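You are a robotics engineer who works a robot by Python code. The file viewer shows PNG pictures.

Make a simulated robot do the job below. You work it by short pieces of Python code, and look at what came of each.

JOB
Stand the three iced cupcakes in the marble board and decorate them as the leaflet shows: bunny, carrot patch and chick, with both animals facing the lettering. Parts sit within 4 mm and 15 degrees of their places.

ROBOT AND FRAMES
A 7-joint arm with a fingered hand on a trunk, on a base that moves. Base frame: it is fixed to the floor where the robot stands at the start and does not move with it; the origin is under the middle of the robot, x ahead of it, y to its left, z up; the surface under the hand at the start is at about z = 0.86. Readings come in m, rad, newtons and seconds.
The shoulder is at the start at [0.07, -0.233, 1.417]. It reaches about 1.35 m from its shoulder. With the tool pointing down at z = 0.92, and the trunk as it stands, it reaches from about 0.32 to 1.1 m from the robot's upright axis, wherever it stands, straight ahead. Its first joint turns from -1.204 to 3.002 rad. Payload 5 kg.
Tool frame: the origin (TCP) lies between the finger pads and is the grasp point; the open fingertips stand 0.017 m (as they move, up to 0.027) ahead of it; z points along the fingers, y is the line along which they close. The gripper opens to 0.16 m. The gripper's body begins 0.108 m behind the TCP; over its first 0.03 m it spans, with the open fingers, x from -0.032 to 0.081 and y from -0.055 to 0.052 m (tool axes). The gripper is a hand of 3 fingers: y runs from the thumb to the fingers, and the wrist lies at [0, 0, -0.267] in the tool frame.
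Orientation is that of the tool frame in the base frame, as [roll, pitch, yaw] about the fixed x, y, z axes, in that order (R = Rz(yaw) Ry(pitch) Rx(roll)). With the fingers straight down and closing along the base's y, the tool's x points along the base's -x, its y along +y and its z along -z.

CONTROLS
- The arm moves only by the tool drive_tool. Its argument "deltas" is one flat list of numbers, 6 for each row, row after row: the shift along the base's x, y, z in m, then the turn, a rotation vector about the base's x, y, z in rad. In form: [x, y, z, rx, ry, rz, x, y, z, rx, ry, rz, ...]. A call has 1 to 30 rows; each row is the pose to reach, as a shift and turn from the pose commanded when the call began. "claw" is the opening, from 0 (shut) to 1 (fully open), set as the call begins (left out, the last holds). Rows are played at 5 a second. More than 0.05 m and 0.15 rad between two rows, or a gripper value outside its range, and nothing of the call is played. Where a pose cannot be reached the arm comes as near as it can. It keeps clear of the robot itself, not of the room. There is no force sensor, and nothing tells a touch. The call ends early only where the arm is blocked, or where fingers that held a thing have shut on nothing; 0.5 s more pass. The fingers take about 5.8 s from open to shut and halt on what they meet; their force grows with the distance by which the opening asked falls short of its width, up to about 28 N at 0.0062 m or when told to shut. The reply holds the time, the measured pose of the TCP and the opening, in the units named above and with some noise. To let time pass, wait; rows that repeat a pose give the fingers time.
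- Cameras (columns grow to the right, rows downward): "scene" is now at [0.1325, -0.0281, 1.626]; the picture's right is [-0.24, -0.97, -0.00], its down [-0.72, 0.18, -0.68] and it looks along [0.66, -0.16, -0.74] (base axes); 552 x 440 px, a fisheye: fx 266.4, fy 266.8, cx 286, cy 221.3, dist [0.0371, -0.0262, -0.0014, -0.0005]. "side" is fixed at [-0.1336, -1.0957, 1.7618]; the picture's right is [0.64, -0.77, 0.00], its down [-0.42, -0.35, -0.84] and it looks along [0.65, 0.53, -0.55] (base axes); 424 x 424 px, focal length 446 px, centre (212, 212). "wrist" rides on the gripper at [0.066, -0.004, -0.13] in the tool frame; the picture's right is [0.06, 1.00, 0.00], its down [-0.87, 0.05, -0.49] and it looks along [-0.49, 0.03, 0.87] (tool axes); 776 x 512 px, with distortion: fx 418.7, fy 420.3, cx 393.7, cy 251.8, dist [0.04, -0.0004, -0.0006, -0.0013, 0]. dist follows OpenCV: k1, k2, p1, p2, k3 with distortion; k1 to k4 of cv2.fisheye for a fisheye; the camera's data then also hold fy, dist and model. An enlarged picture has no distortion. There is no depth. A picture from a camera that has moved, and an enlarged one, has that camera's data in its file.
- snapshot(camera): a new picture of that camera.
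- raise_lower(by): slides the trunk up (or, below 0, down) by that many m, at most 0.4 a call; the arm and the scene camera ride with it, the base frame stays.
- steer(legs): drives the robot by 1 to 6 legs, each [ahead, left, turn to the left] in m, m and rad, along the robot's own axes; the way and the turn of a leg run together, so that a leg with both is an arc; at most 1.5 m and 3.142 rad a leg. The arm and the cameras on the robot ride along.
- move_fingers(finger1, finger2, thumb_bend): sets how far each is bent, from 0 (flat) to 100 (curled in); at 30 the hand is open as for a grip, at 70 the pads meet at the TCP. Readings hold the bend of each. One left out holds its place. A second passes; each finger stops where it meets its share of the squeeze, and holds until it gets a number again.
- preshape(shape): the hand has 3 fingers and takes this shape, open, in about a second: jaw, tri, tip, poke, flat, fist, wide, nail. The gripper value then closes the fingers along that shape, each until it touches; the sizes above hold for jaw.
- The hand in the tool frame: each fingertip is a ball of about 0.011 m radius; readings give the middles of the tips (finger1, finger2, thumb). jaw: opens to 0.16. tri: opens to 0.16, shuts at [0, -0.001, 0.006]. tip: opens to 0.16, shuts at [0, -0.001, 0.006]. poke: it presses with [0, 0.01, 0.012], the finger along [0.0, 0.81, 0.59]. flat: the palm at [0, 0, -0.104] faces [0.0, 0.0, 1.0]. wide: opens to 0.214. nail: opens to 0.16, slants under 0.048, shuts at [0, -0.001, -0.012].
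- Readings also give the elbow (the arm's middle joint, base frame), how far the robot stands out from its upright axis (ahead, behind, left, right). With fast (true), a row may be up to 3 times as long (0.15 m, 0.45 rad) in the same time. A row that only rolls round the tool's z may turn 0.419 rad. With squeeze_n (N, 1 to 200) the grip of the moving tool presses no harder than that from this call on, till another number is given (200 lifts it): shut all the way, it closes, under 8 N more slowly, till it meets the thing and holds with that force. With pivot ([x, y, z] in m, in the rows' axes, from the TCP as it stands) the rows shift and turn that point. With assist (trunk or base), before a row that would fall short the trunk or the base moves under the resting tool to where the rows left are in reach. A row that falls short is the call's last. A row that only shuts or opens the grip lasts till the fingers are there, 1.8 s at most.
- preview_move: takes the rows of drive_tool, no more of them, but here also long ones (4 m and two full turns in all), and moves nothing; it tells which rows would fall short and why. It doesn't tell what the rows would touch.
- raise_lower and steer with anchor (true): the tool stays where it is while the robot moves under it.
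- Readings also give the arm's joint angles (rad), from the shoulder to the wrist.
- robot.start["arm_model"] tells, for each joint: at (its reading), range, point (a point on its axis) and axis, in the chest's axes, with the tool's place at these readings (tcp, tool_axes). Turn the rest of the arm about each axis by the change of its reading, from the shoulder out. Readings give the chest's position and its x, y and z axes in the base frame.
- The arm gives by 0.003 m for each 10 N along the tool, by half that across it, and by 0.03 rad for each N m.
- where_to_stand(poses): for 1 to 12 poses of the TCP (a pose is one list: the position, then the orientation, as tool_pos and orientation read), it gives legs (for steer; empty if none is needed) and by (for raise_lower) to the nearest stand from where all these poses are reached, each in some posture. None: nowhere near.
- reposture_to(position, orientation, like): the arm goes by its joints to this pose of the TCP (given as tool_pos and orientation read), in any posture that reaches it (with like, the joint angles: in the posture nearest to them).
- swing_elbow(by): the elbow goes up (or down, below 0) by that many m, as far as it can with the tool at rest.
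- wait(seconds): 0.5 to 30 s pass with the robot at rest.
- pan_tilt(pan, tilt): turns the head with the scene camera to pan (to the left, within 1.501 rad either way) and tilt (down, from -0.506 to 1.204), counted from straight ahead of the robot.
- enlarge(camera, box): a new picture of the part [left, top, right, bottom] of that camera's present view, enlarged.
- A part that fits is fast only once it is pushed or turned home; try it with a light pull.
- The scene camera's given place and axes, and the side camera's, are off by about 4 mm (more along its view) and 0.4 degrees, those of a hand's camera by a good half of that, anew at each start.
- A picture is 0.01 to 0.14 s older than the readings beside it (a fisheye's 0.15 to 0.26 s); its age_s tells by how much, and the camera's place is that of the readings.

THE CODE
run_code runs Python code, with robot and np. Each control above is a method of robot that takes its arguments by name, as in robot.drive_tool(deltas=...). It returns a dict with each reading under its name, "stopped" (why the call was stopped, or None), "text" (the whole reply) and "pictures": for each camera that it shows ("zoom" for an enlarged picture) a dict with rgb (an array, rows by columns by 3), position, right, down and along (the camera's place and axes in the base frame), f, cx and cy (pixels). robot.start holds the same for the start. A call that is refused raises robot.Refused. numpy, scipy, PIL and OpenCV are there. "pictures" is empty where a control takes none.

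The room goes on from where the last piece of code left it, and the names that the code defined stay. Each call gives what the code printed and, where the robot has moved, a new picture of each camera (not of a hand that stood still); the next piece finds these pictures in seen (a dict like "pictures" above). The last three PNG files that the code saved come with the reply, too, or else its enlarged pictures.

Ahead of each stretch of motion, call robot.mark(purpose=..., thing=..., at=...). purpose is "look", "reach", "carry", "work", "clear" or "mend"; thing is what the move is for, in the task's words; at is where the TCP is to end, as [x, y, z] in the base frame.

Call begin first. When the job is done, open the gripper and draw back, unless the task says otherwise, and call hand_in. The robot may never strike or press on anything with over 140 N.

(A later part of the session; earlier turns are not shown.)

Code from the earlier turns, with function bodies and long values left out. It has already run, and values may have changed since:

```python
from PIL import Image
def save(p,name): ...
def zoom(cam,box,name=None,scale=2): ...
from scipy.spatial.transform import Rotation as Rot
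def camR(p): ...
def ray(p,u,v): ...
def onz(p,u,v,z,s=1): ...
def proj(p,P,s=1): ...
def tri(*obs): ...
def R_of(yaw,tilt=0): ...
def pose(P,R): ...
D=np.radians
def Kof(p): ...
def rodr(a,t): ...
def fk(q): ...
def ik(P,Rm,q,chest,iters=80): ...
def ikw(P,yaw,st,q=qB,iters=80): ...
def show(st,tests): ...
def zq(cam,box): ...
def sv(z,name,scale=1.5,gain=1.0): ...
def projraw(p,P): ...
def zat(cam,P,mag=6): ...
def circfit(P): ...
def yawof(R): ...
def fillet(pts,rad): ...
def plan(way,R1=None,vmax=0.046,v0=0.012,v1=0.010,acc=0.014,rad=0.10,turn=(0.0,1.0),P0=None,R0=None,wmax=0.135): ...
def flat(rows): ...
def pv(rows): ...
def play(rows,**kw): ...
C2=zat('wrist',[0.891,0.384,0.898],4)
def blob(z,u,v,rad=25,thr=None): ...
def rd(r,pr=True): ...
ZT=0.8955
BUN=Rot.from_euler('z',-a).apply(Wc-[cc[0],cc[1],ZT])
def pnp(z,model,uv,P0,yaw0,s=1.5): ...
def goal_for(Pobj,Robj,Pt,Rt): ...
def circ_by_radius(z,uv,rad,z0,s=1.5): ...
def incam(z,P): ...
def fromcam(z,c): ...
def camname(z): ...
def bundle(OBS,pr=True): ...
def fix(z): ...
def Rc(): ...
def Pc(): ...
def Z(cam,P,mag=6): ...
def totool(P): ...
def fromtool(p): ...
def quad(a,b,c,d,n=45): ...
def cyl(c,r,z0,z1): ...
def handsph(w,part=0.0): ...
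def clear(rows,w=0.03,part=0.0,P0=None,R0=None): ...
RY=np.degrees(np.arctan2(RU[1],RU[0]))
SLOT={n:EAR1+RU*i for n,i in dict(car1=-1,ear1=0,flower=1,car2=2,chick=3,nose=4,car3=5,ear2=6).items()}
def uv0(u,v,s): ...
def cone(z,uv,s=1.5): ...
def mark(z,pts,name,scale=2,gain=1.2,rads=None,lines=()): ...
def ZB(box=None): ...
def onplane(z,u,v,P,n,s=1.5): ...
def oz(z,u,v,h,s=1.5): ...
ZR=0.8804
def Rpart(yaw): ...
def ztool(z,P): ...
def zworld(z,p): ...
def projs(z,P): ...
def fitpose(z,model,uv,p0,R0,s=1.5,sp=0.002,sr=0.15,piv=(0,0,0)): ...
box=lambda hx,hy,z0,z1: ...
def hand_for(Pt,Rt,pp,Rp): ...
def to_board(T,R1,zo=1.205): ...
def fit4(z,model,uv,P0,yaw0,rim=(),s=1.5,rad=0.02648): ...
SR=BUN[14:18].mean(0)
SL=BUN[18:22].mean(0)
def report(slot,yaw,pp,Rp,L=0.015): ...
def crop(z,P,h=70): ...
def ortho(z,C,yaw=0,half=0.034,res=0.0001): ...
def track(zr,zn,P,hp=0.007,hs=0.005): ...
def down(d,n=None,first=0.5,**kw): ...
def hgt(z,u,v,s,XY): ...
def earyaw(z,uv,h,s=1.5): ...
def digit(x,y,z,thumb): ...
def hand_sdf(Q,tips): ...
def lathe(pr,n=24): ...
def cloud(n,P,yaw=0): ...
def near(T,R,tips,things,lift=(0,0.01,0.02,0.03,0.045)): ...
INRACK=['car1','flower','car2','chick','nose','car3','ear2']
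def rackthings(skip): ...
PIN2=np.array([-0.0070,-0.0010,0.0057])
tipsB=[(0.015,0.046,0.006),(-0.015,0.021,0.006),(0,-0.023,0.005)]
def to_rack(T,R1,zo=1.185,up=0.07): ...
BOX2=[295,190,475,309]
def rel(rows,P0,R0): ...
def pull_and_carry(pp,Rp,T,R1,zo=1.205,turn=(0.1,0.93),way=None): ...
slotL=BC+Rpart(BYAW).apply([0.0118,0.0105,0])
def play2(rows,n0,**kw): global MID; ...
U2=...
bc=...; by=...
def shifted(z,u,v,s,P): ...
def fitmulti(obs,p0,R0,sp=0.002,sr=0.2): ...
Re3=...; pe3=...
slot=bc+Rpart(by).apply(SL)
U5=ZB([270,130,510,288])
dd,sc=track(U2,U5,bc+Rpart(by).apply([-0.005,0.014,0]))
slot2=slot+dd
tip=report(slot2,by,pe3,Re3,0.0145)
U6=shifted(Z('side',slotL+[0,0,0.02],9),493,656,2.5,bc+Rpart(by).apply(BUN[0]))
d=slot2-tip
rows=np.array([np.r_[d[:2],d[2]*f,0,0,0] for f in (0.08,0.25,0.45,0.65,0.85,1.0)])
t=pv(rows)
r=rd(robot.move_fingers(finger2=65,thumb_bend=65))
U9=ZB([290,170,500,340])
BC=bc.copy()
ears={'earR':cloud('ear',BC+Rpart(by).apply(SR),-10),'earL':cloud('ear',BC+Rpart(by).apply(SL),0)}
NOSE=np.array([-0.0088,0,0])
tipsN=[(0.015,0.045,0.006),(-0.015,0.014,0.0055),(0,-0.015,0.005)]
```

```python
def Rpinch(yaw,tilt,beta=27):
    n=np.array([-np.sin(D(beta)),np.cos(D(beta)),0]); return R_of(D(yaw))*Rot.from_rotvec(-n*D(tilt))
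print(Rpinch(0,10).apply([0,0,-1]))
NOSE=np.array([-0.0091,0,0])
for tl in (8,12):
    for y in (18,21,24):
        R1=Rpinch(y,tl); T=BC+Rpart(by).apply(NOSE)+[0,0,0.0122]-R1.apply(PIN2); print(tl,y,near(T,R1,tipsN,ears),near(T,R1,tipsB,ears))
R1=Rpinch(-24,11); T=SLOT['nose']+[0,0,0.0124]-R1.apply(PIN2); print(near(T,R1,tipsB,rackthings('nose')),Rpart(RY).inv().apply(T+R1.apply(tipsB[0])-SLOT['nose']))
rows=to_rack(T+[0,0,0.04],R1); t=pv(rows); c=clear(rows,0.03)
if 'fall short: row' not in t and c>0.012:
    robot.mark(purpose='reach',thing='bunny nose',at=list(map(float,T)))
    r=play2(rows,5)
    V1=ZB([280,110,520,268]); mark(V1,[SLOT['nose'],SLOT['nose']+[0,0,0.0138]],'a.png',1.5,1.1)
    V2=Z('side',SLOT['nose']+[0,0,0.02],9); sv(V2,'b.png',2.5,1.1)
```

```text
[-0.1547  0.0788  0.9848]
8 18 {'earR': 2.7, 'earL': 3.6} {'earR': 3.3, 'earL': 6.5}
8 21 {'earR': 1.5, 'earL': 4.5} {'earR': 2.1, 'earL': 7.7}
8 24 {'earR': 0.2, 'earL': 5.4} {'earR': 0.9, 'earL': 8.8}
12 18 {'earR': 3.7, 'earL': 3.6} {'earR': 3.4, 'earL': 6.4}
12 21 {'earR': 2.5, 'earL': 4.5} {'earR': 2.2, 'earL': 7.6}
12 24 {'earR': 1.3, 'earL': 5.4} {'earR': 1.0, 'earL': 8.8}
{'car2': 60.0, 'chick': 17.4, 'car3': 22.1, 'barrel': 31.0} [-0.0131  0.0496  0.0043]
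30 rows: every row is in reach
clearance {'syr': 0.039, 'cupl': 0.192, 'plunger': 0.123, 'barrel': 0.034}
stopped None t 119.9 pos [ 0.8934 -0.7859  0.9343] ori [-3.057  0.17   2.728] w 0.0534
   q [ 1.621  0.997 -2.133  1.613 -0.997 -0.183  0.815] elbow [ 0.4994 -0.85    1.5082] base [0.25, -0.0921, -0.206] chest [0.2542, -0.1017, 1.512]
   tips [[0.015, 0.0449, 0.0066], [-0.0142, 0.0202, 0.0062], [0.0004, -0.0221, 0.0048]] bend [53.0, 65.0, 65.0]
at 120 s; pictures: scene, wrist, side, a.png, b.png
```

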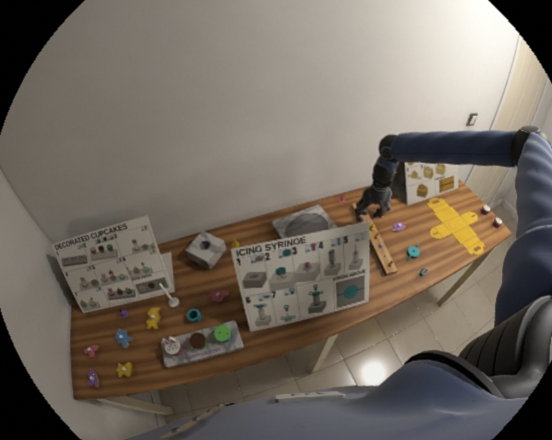

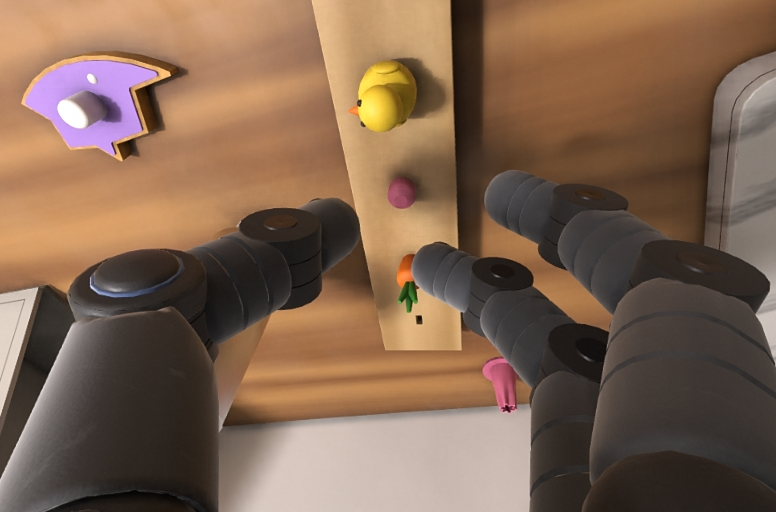

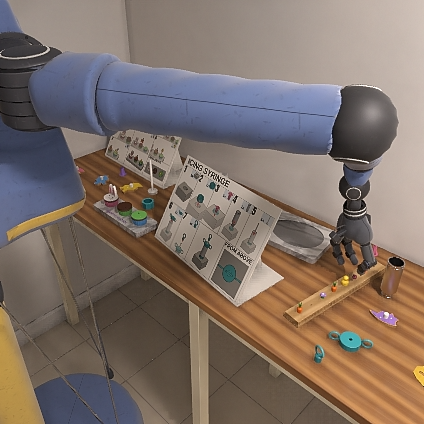

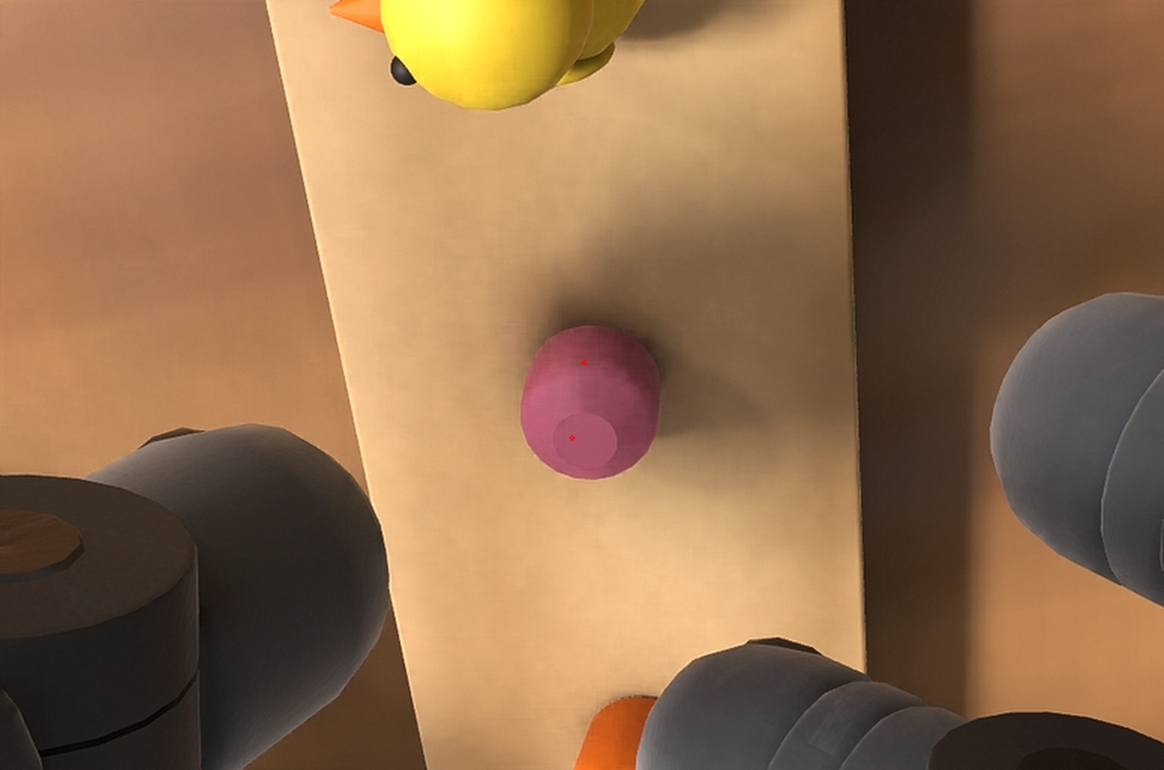

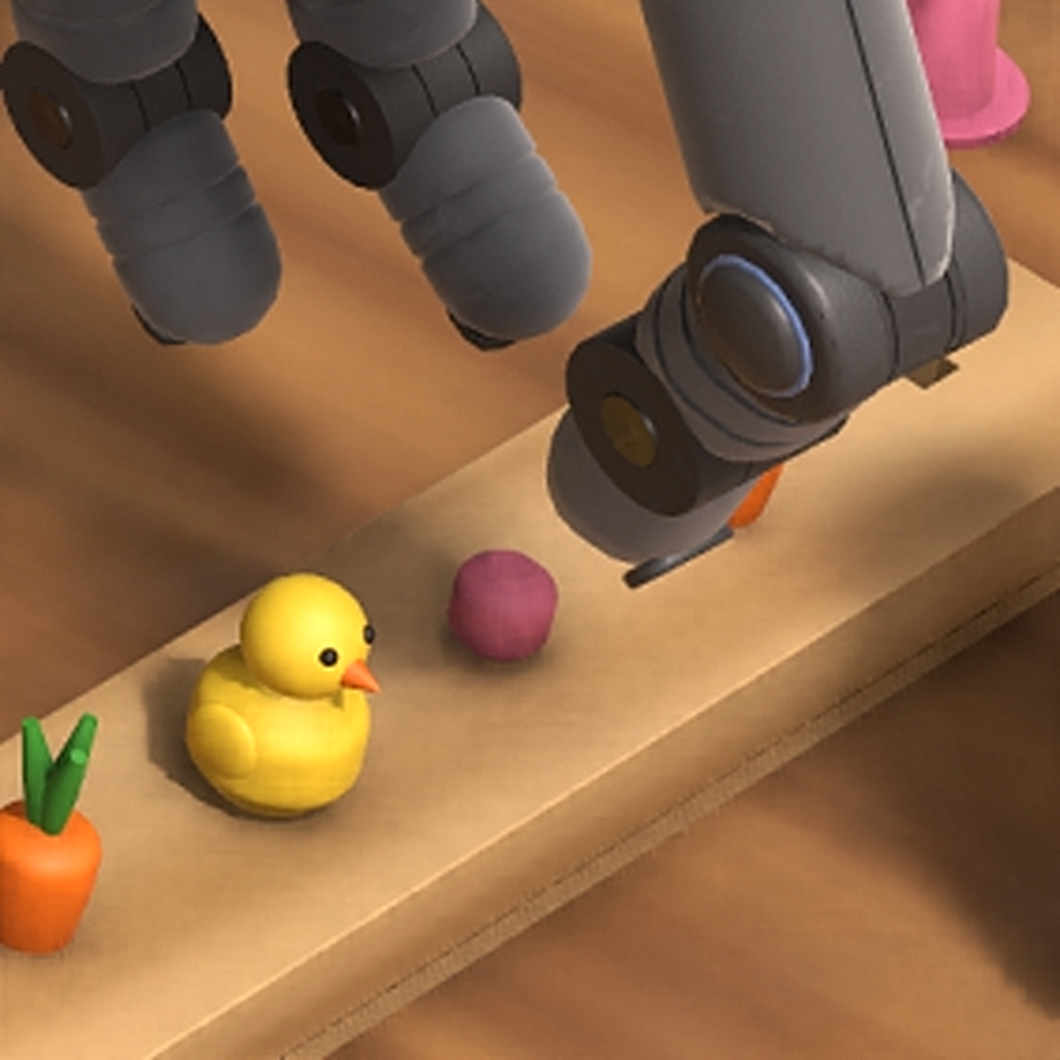

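```python
def align(z,pairs):
    # shift a fixed camera sideways so that known points fall on their rays
    e=[]
    for P,d in pairs:
        v=np.array(P)-z['position']; e.append(v-d*np.dot(v,d))
    z=dict(z); z['position']=z['position']+np.mean(e,0); print('align',np.array(e)*1000); return z
a2,_=cone(V2,[(592,260),(585,293),(563,322),(530,338),(500,339),(470,328),(445,305)],2.5)
a1,_=cone(V2,[(282,262),(276,296),(255,325),(222,342),(190,342),(160,330),(136,306)],2.5)
w2,_=cone(V1,[(755,643),(715,651),(680,672),(650,710),(637,765)]); w1,_=cone(V1,[(1115,293),(1070,304),(1025,340),(998,385),(990,430),(998,478),(1020,515)]); wt,_=cone(V1,[(255,424),(295,433),(345,470),(378,520),(388,580),(380,630),(345,690)])
fw=[V1['position']+w*np.linalg.norm(fromtool(t)-V1['position']) for w,t in ((w1,(0.015,0.045,0.0063)),(w2,(-0.015,0.0205,0.006)),(wt,(0,-0.0225,0.005)))]
print([totool(p) for p in fw])
V2a=align(V2,[(fw[0],a1),(fw[1],a2)])
V3=Z('wrist',SLOT['chick']+[0,0,0.018],5); sv(V3,'a.png')
print('nose mid',tri((V1,591,402,1.5),(V2a,503,605,2.5)),'eye',tri((V1,403,71,1.5),(V2a,368,634,2.5)))
print('nose top',oz(V1,585,442,ZR+0.0138))
```

```text
[array([0.0155, 0.0422, 0.0074]), array([-0.0145,  0.0185,  0.0066]), array([ 0.0002, -0.023 ,  0.005 ])]
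align [[ 0.2603 -0.0968  0.2795]
 [ 0.253   0.1882  0.3926]]
nose mid (array([ 0.903 , -0.7892,  0.8871]), array([0.0001, 0.0001])) eye (array([ 0.8603, -0.7864,  0.9095]), array([0.0002, 0.0002]))
nose top [ 0.9031 -0.7893  0.8942]
at 120 s; pictures: a.png
```

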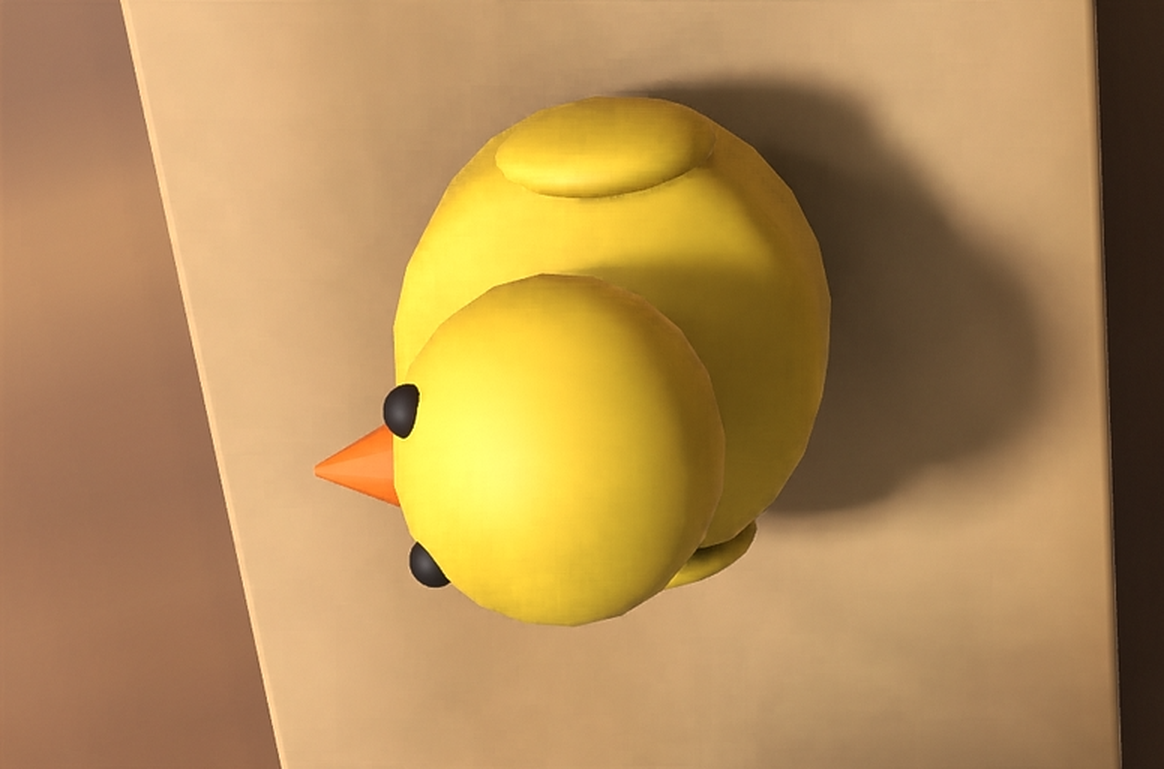

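```python
N_=np.array([0.9031,-0.7893,0.8803])
PIN2=np.array([-0.0071,-0.0008,0.0055])
T=N_+[0,0,0.0120]-R1.apply(PIN2)
r=play(plan([T+[0,0,0.025],T],R1,vmax=0.014,v0=0.008,v1=0.004,acc=0.004,turn=(0,0.4),rad=0.012))
V4=ZB(BOX2); c=fromtool(PIN2); mark(V4,[c+[0,0,0.0018],c-[0,0,0.012]],'a.png',1.5,1.2)
V5=Z('side',SLOT['nose']+[0,0,0.02],9); sv(V5,'b.png',2.5,1.2)
V6=Z('wrist',SLOT['chick']+[0,0,0.018],4)
```

```text
stopped None t 121.4 pos [ 0.8982 -0.7861  0.8996] ori [-3.055  0.171  2.73 ] w 0.053
   q [ 1.559  0.969 -2.126  1.562 -0.948 -0.192  0.798] elbow [ 0.5118 -0.8399  1.4892] base [0.25, -0.0921, -0.206] chest [0.2522, -0.1005, 1.5119]
   tips [[0.015, 0.0449, 0.0066], [-0.0142, 0.0202, 0.0062], [0.0004, -0.0221, 0.0048]] bend [53.0, 66.0, 65.0]
at 121 s; pictures: scene, wrist, side, a.png, b.png
```

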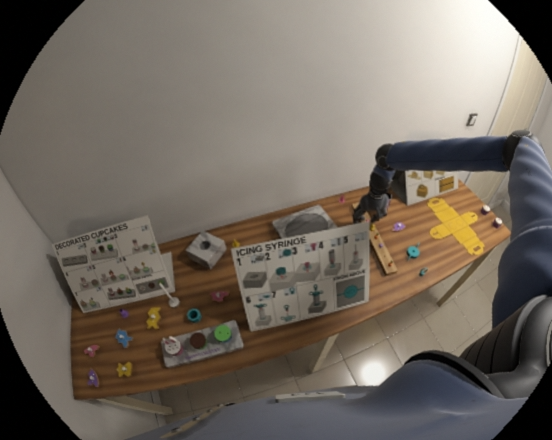

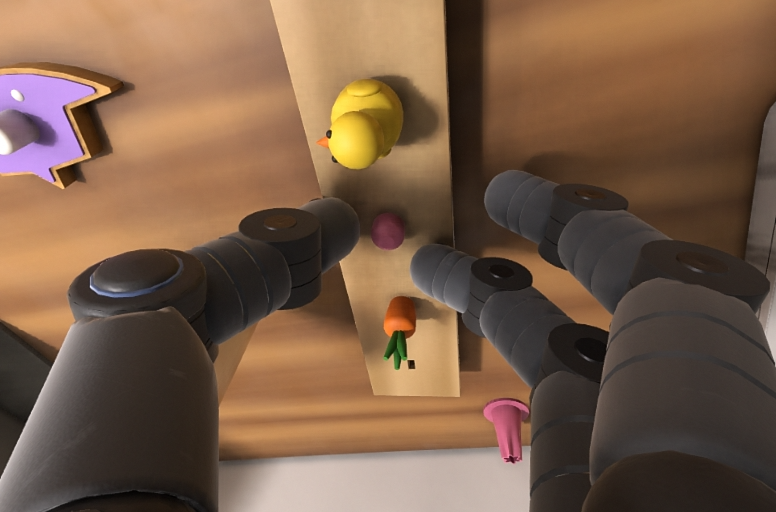

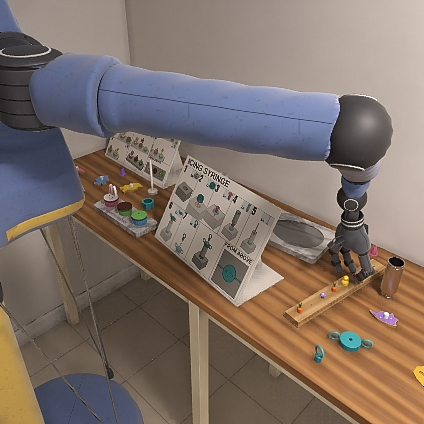

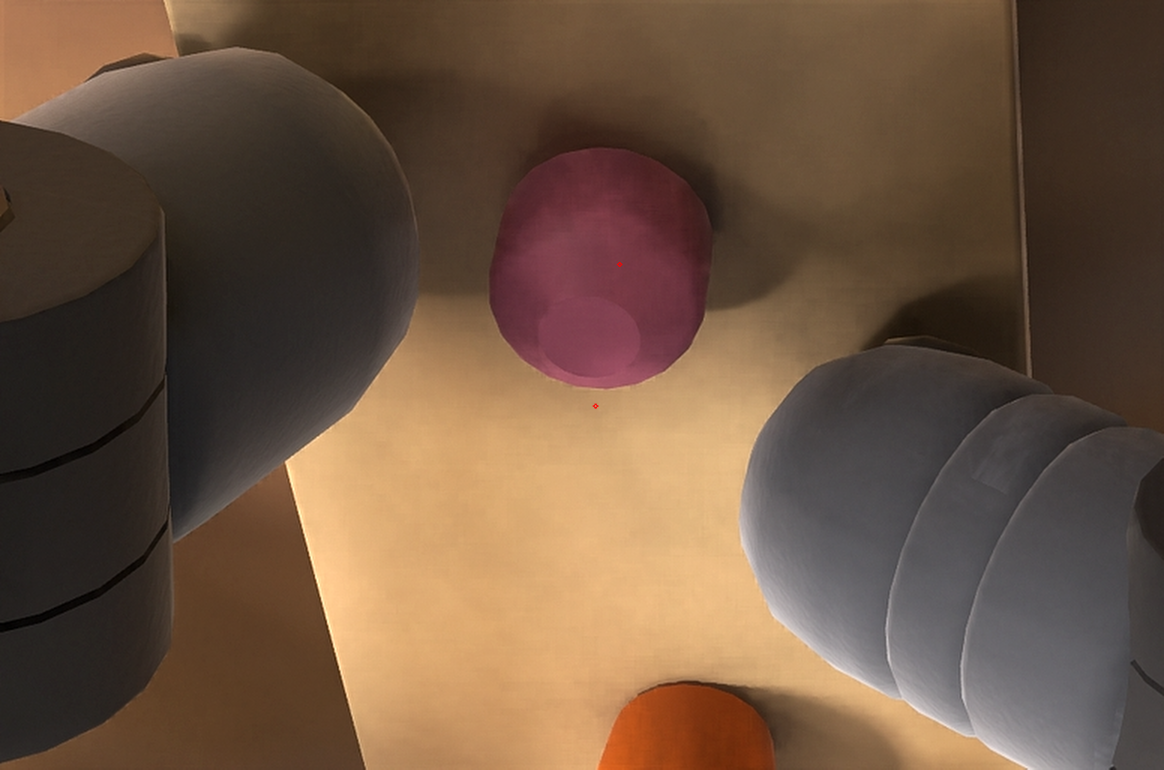

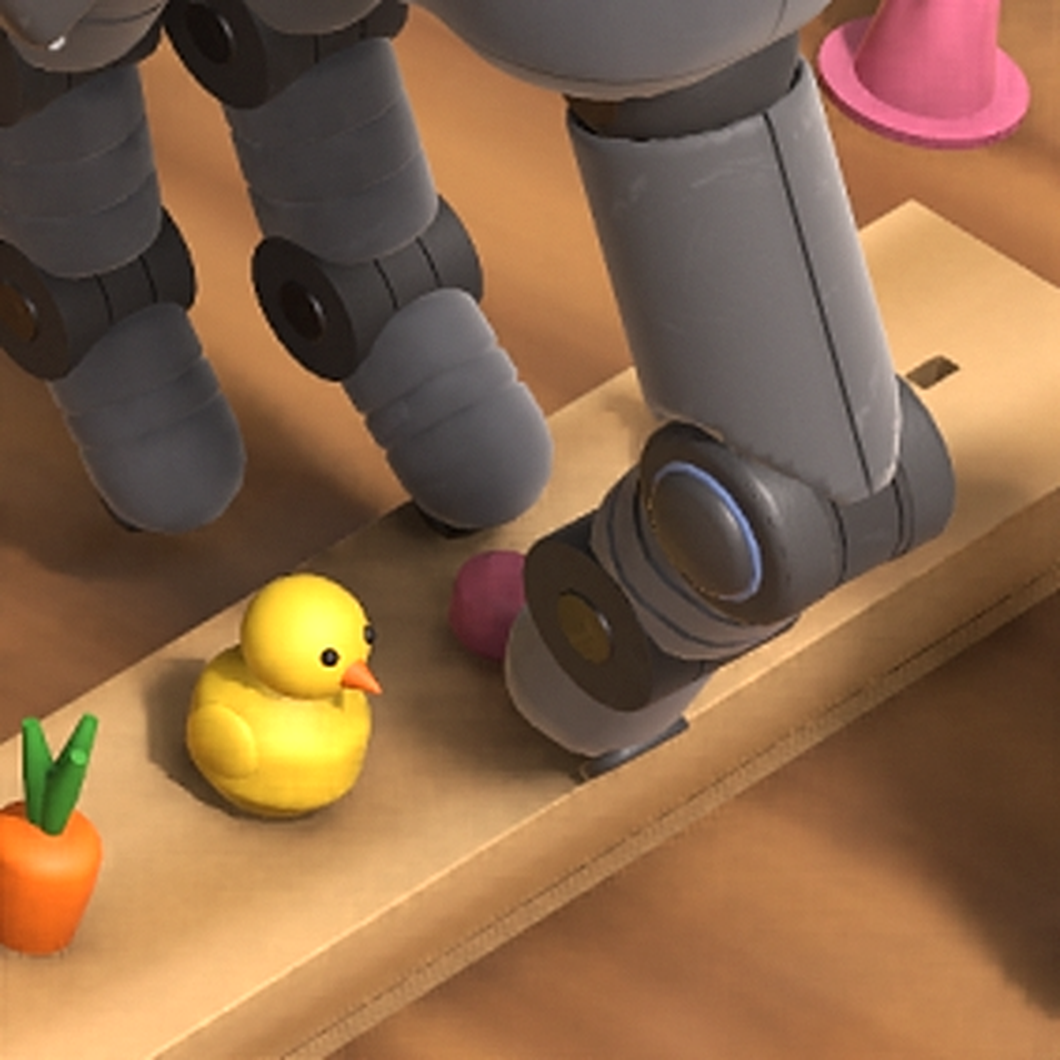

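```python
print('target',T,'now',Pc(),'before',V1['P'])
b2,_=cone(V5,[(553,450),(546,482),(524,511),(491,528),(461,529),(431,517),(406,494)],2.5)
def rayz(z,d,XY):
    o=z['position']; t=np.dot(np.array(XY[:2])-o[:2],d[:2])/np.dot(d[:2],d[:2]); return o+d*t
f2now=fromtool(ztool(V1,fw[1])); print('f2 by readings',f2now,'by side',rayz(V2a,b2,f2now))
print('nose top',oz(V4,589,337,ZR+0.0138),'in tool',totool(oz(V4,589,337,ZR+0.0138)-[0,0,0.0018]))
V5a=dict(V5);V5a['position']=V2a['position']
print('thumb nail corner',totool(tri((V4,135,55,1.5),(V5a,587,776,2.5))[0]),tri((V4,135,55,1.5),(V5a,587,776,2.5)))
V7=ZB([280,110,520,268]); 
im=np.stack([np.asarray(V1['rgb']).mean(2),np.asarray(V7['rgb']).mean(2),np.asarray(V7['rgb']).mean(2)],2); Image.fromarray(np.clip(im*1.3,0,255).astype(np.uint8)).resize((1164,769)).save('a.png')
sv(crop(V5a,fromtool([0,-0.022,0.012]),60),'b.png',8,1.4)
sv(crop(Z('scene',N_,9),N_+[0,0,0.015],90),'c.png',5,1.5)
```

```text
target [ 0.8964 -0.785   0.8964] now [ 0.8988 -0.7842  0.9004] before [ 0.8938 -0.786   0.9358]
f2 by readings [ 0.9203 -0.7741  0.8949] by side [ 0.9206 -0.7751  0.8941]
nose top [ 0.9035 -0.7885  0.8942] in tool [-0.0046 -0.0013  0.0091]
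thumb nail corner [ 0.0067 -0.0291  0.0182] (array([ 0.883 , -0.8106,  0.8838]), array([0.0002, 0.0002]))
at 121 s; pictures: a.png, b.png, c.png
```

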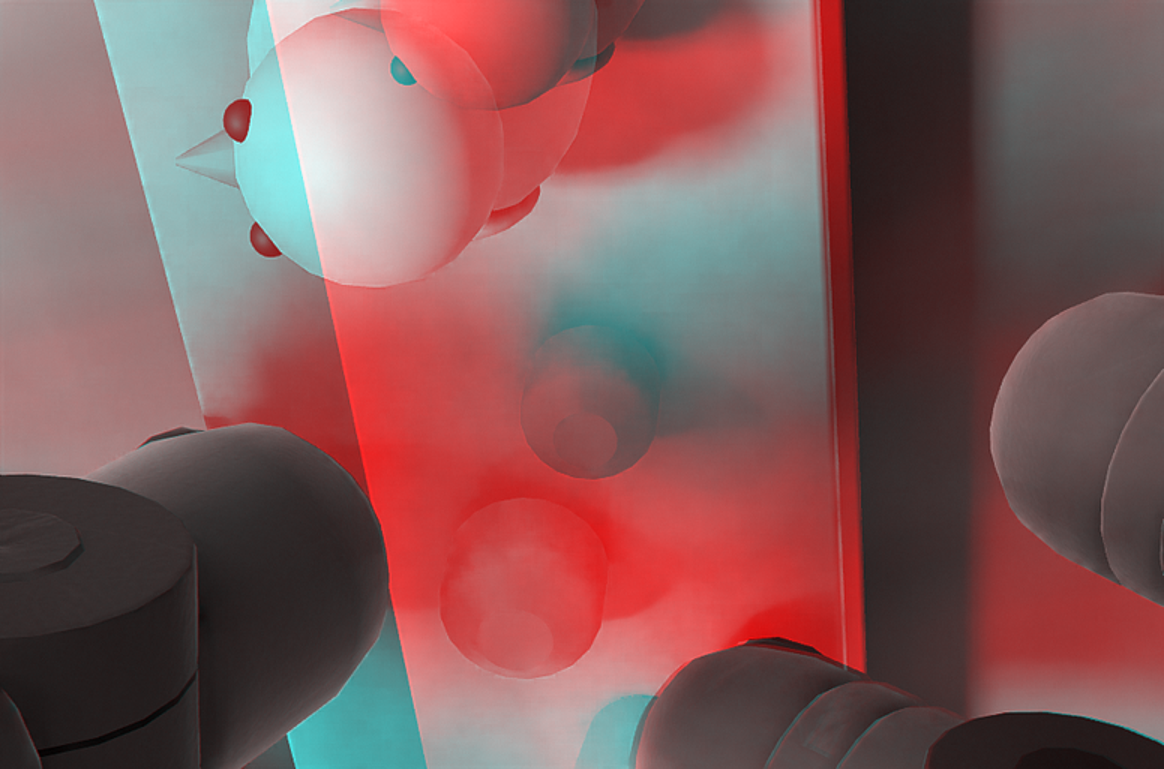

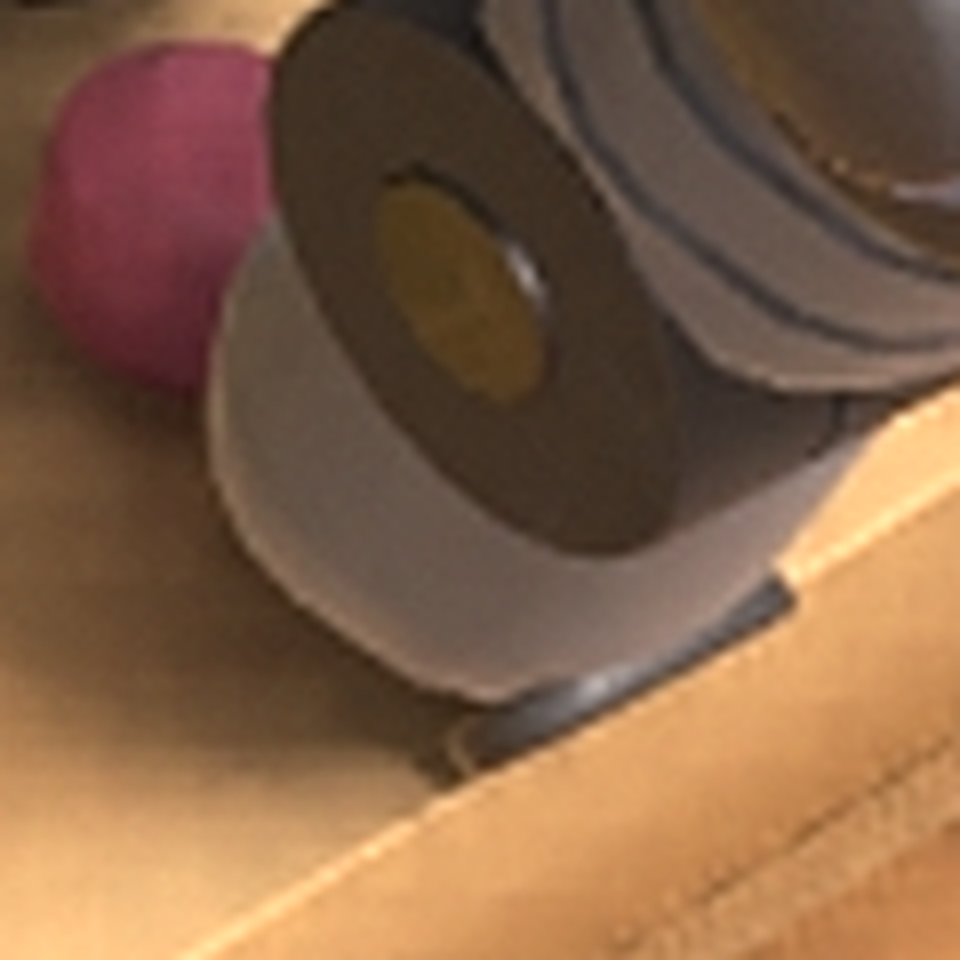

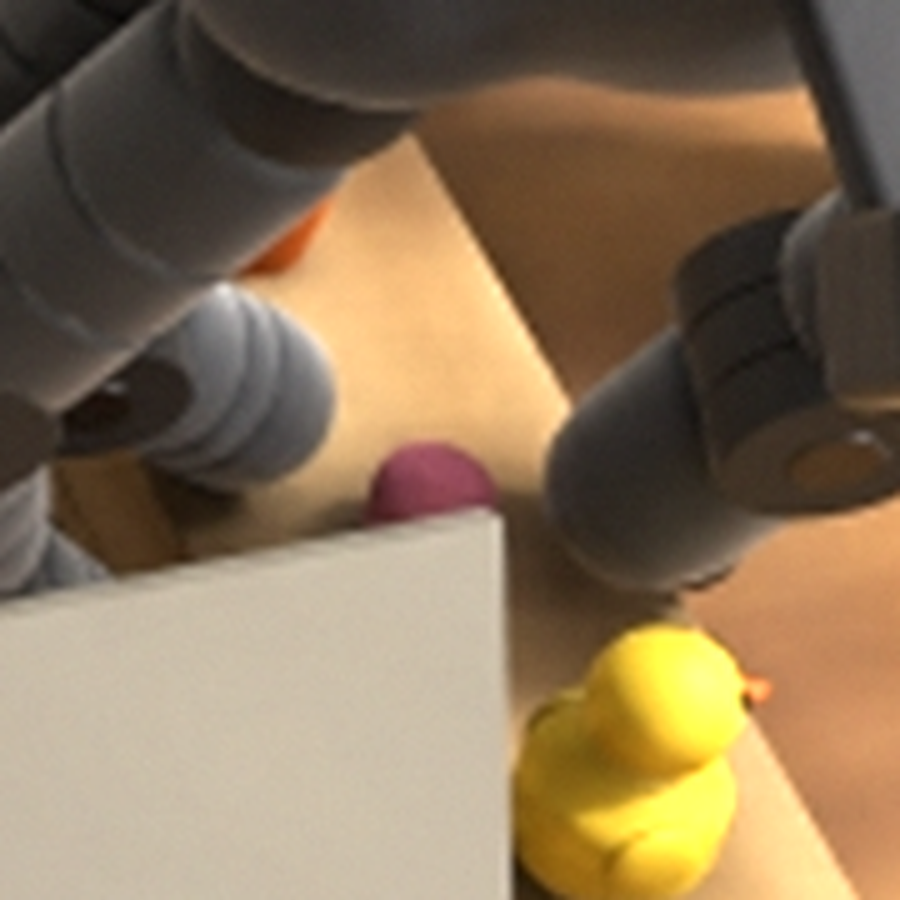

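```python
R2=Rpinch(-24,0); T2=N_+[0,0,0.0132]-R2.apply(PIN2)
rv=(R2*R1.inv()).as_rotvec(); rows=[]
for f,h in ((0.0,0.0165),(0.35,0.0165),(0.7,0.0155),(1,0.0142),(1,0.0132)):
    R=Rot.from_rotvec(rv*f)*R1; rows.append(np.r_[N_+[0,0,h]-R.apply(PIN2)-T,rv*f])
robot.mark(purpose='mend',thing='bunny nose',at=list(map(float,T2)))
r=play(rows)
print('target',T2,'now',Pc())
V4=ZB(BOX2); c=fromtool(PIN2); mark(V4,[c+[0,0,0.0006],c-[0,0,0.0132]],'a.png',1.5,1.2)
V5=Z('side',SLOT['nose']+[0,0,0.02],9); sv(V5,'b.png',2.5,1.2)
```

```text
stopped None t 122.5 pos [ 0.8997 -0.7865  0.9005] ori [-3.14   0.004  2.72 ] w 0.0533
   q [ 1.545  0.925 -2.11   1.419 -1.012  0.054  0.724] elbow [ 0.5343 -0.8312  1.4901] base [0.2499, -0.0921, -0.206] chest [0.2539, -0.1014, 1.5165]
   tips [[0.015, 0.0449, 0.0066], [-0.0142, 0.0202, 0.0062], [0.0004, -0.0221, 0.0048]] bend [53.0, 65.0, 64.0]
target [ 0.8969 -0.7857  0.899 ] now [ 0.8995 -0.7873  0.8995]
at 123 s; pictures: scene, wrist, side, a.png, b.png
```

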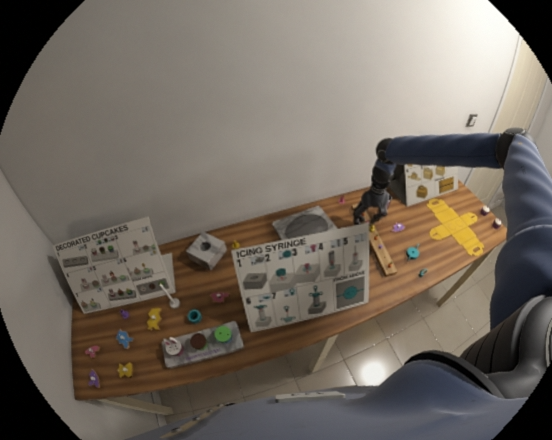

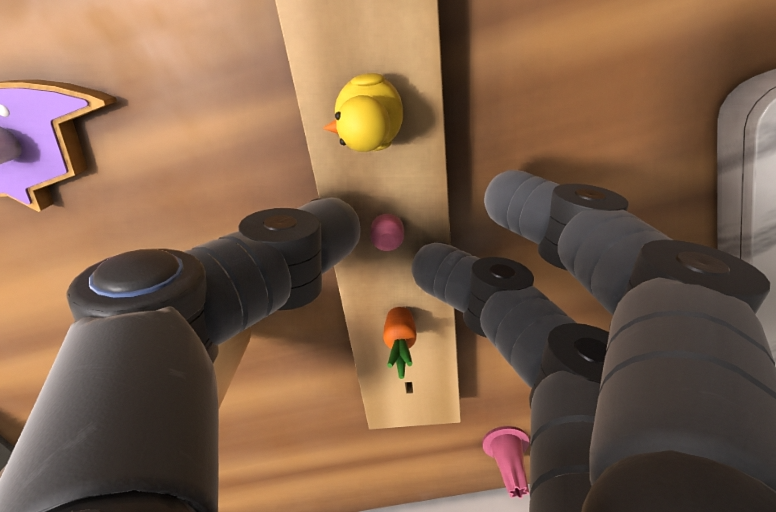

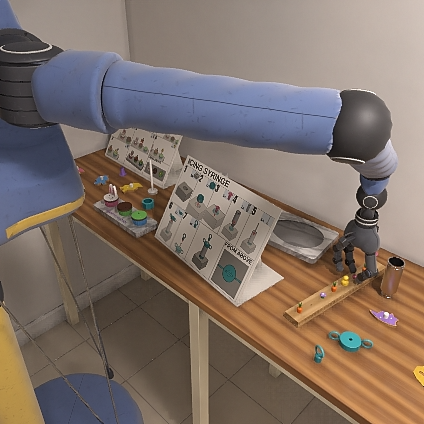

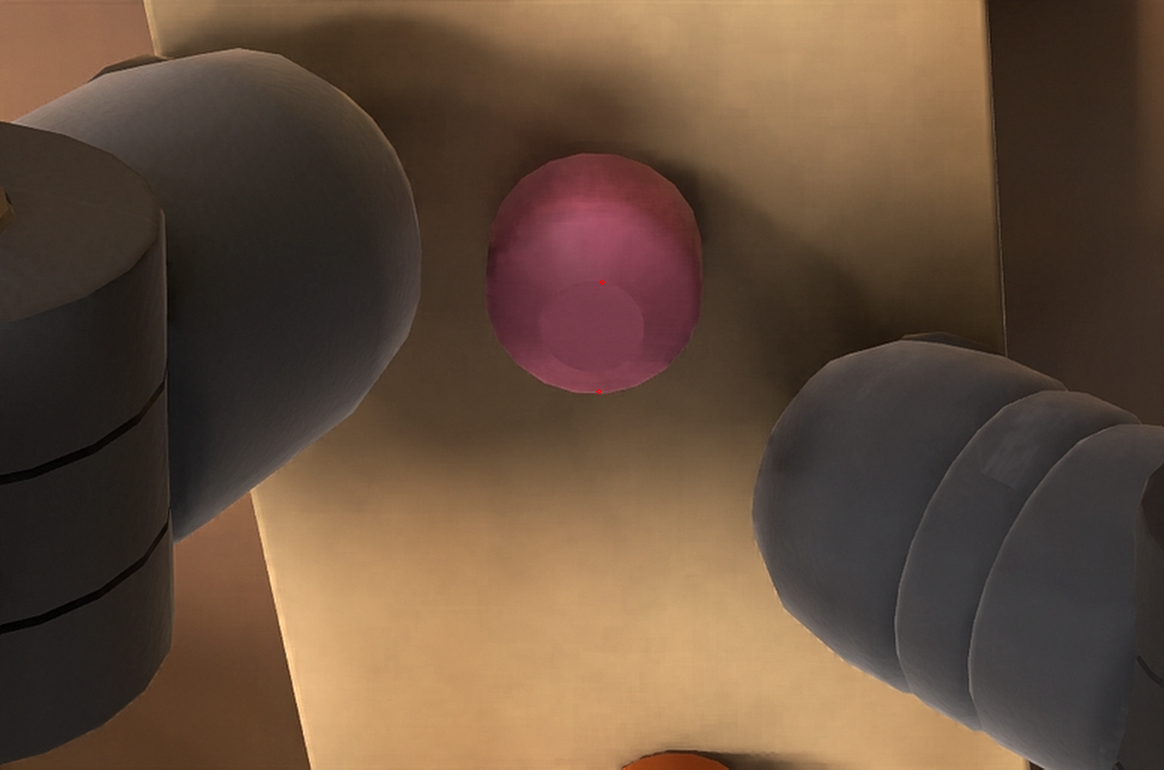

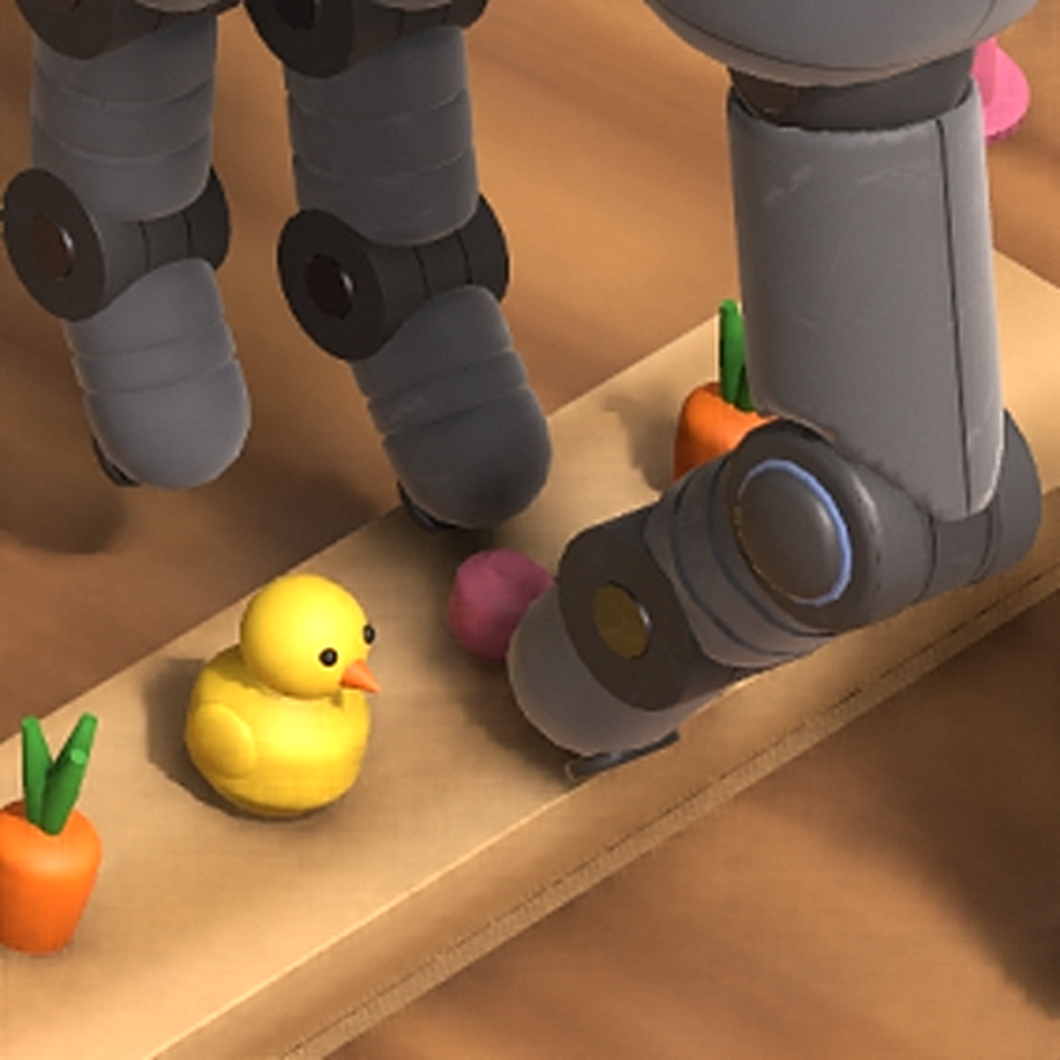

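```python
n_=oz(V4,591,326,ZR+0.0138); d=n_-fromtool(PIN2); print(n_,d); d[2]=0
r=play([np.r_[d*0.5+[0,0,0.0005],0,0,0],np.r_[d+[0,0,0.0003],0,0,0],np.r_[d+[0,0,-0.0007],0,0,0]])
print('now',Pc())
V4=ZB(BOX2); c=fromtool(PIN2); mark(V4,[np.r_[c[:2],ZR+0.0138],np.r_[c[:2],ZR]],'a.png',1.5,1.2)
V5=Z('side',SLOT['nose']+[0,0,0.02],9); sv(V5,'b.png',2.5,1.2)
```

```text
[ 0.9017 -0.79    0.8942] [-0.0039  0.001   0.0002]
stopped None t 123.6 pos [ 0.8959 -0.7847  0.9002] ori [-3.138  0.003  2.722] w 0.0526
   q [ 1.545  0.93  -2.11   1.428 -1.012  0.047  0.728] elbow [ 0.5327 -0.8322  1.4898] base [0.25, -0.0921, -0.206] chest [0.2536, -0.1012, 1.5165]
   tips [[0.015, 0.0449, 0.0066], [-0.0148, 0.0187, 0.0062], [-0.0002, -0.0224, 0.0048]] bend [53.0, 66.0, 65.0]
now [ 0.8946 -0.7843  0.8999]
at 124 s; pictures: scene, wrist, side, a.png, b.png
```

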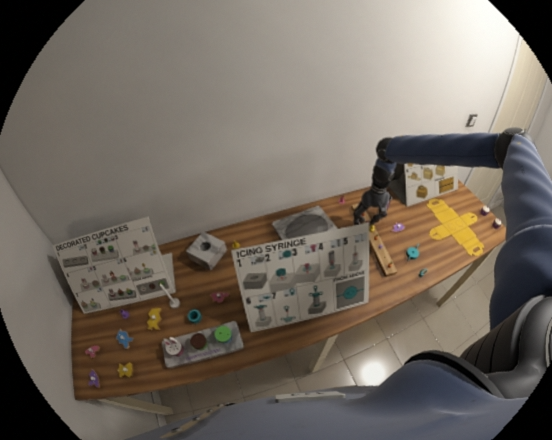

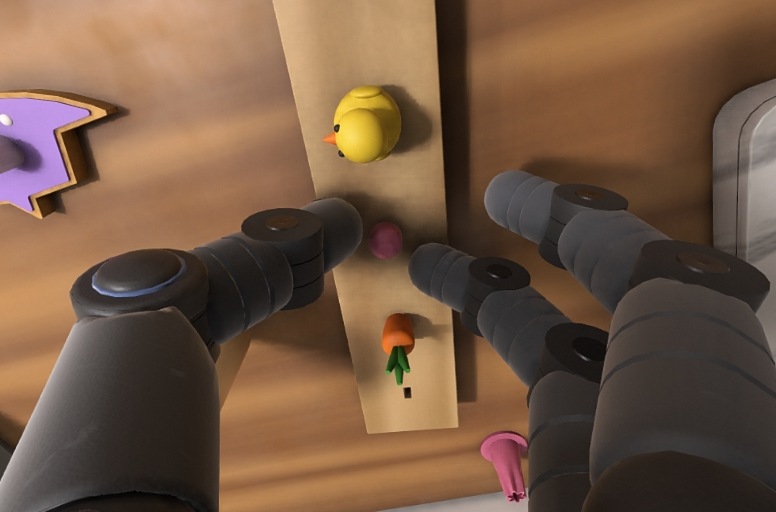

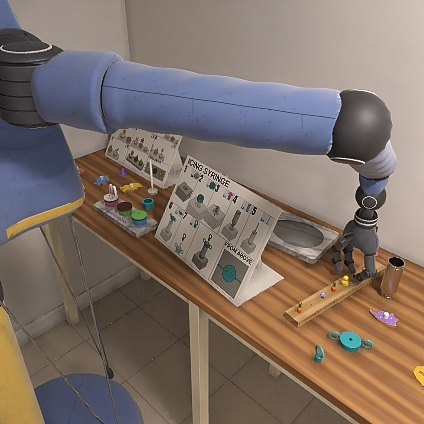

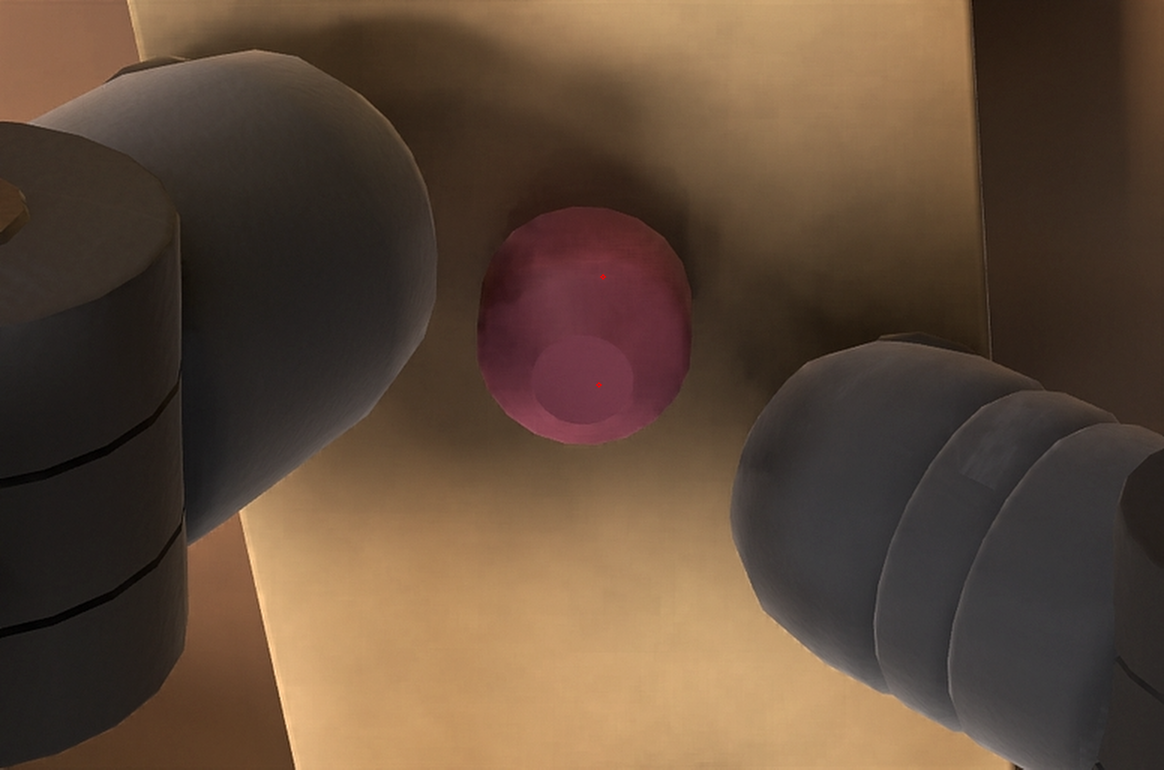

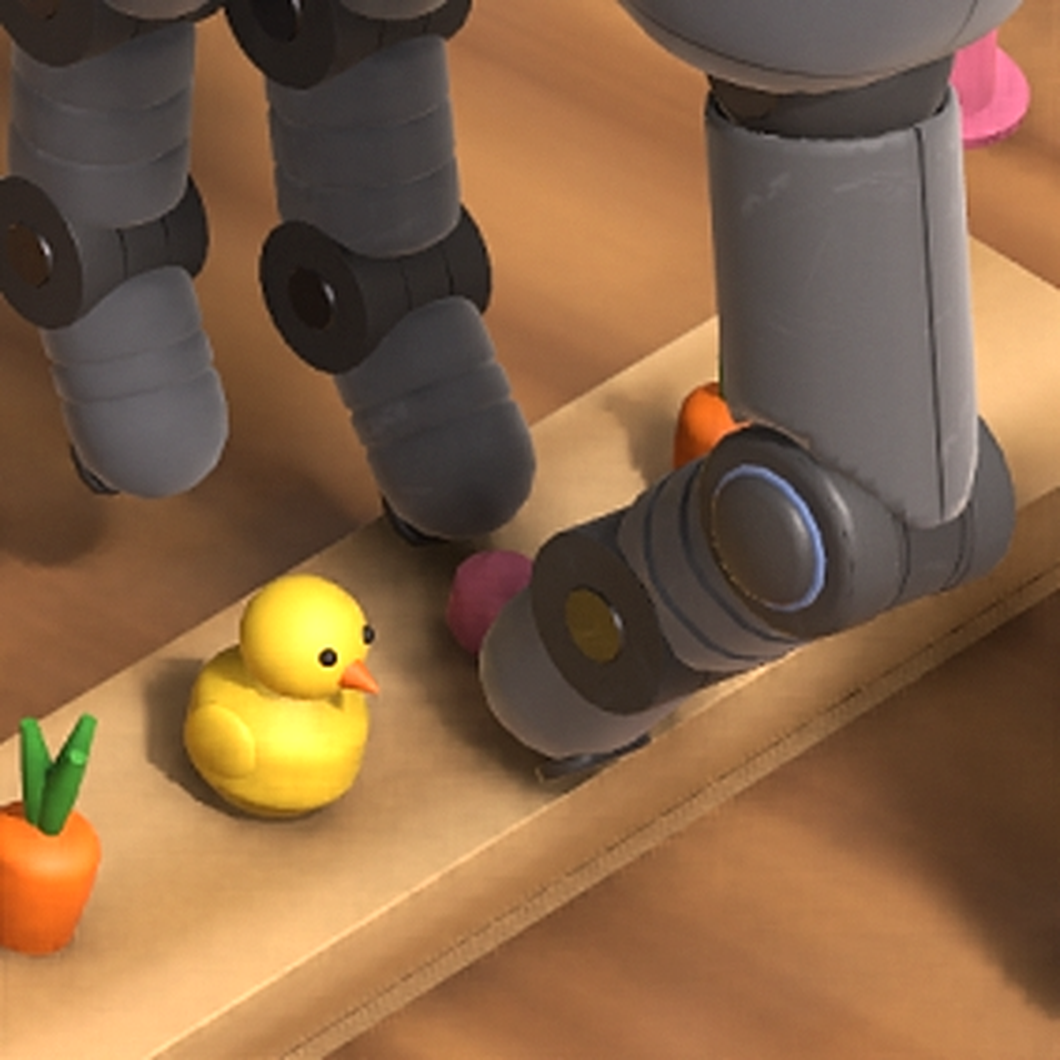

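```python
robot.mark(purpose='reach',thing='bunny nose',at=list(map(float,Pc())))
r=rd(robot.move_fingers(finger2=72,thumb_bend=69)); print(r['fingertips'],r['bend'],Pc())
V8=ZB(BOX2); sv(V8,'a.png',1.5,1.3)
V9=Z('side',SLOT['nose']+[0,0,0.02],9); sv(V9,'b.png',2.5,1.2)
sv(crop(Z('scene',N_,9),N_+[0,0,0.015],70),'c.png',6,1.5)
```

```text
stopped None t 124.8 pos [ 0.8961 -0.7848  0.9013] ori [-3.134  0.002  2.723] w 0.051
   q [ 1.545  0.929 -2.11   1.428 -1.016  0.047  0.728] elbow [ 0.5327 -0.8322  1.4898] base [0.25, -0.0921, -0.206] chest [0.2537, -0.1014, 1.5178]
[[0.015, 0.0449, 0.0066], [-0.0151, 0.012, 0.0047], [0.0001, -0.0199, 0.0049]] [53.0, 70.0, 66.0] [ 0.8952 -0.7856  0.8997]
at 126 s; pictures: scene, wrist, side, a.png, b.png, c.png
```

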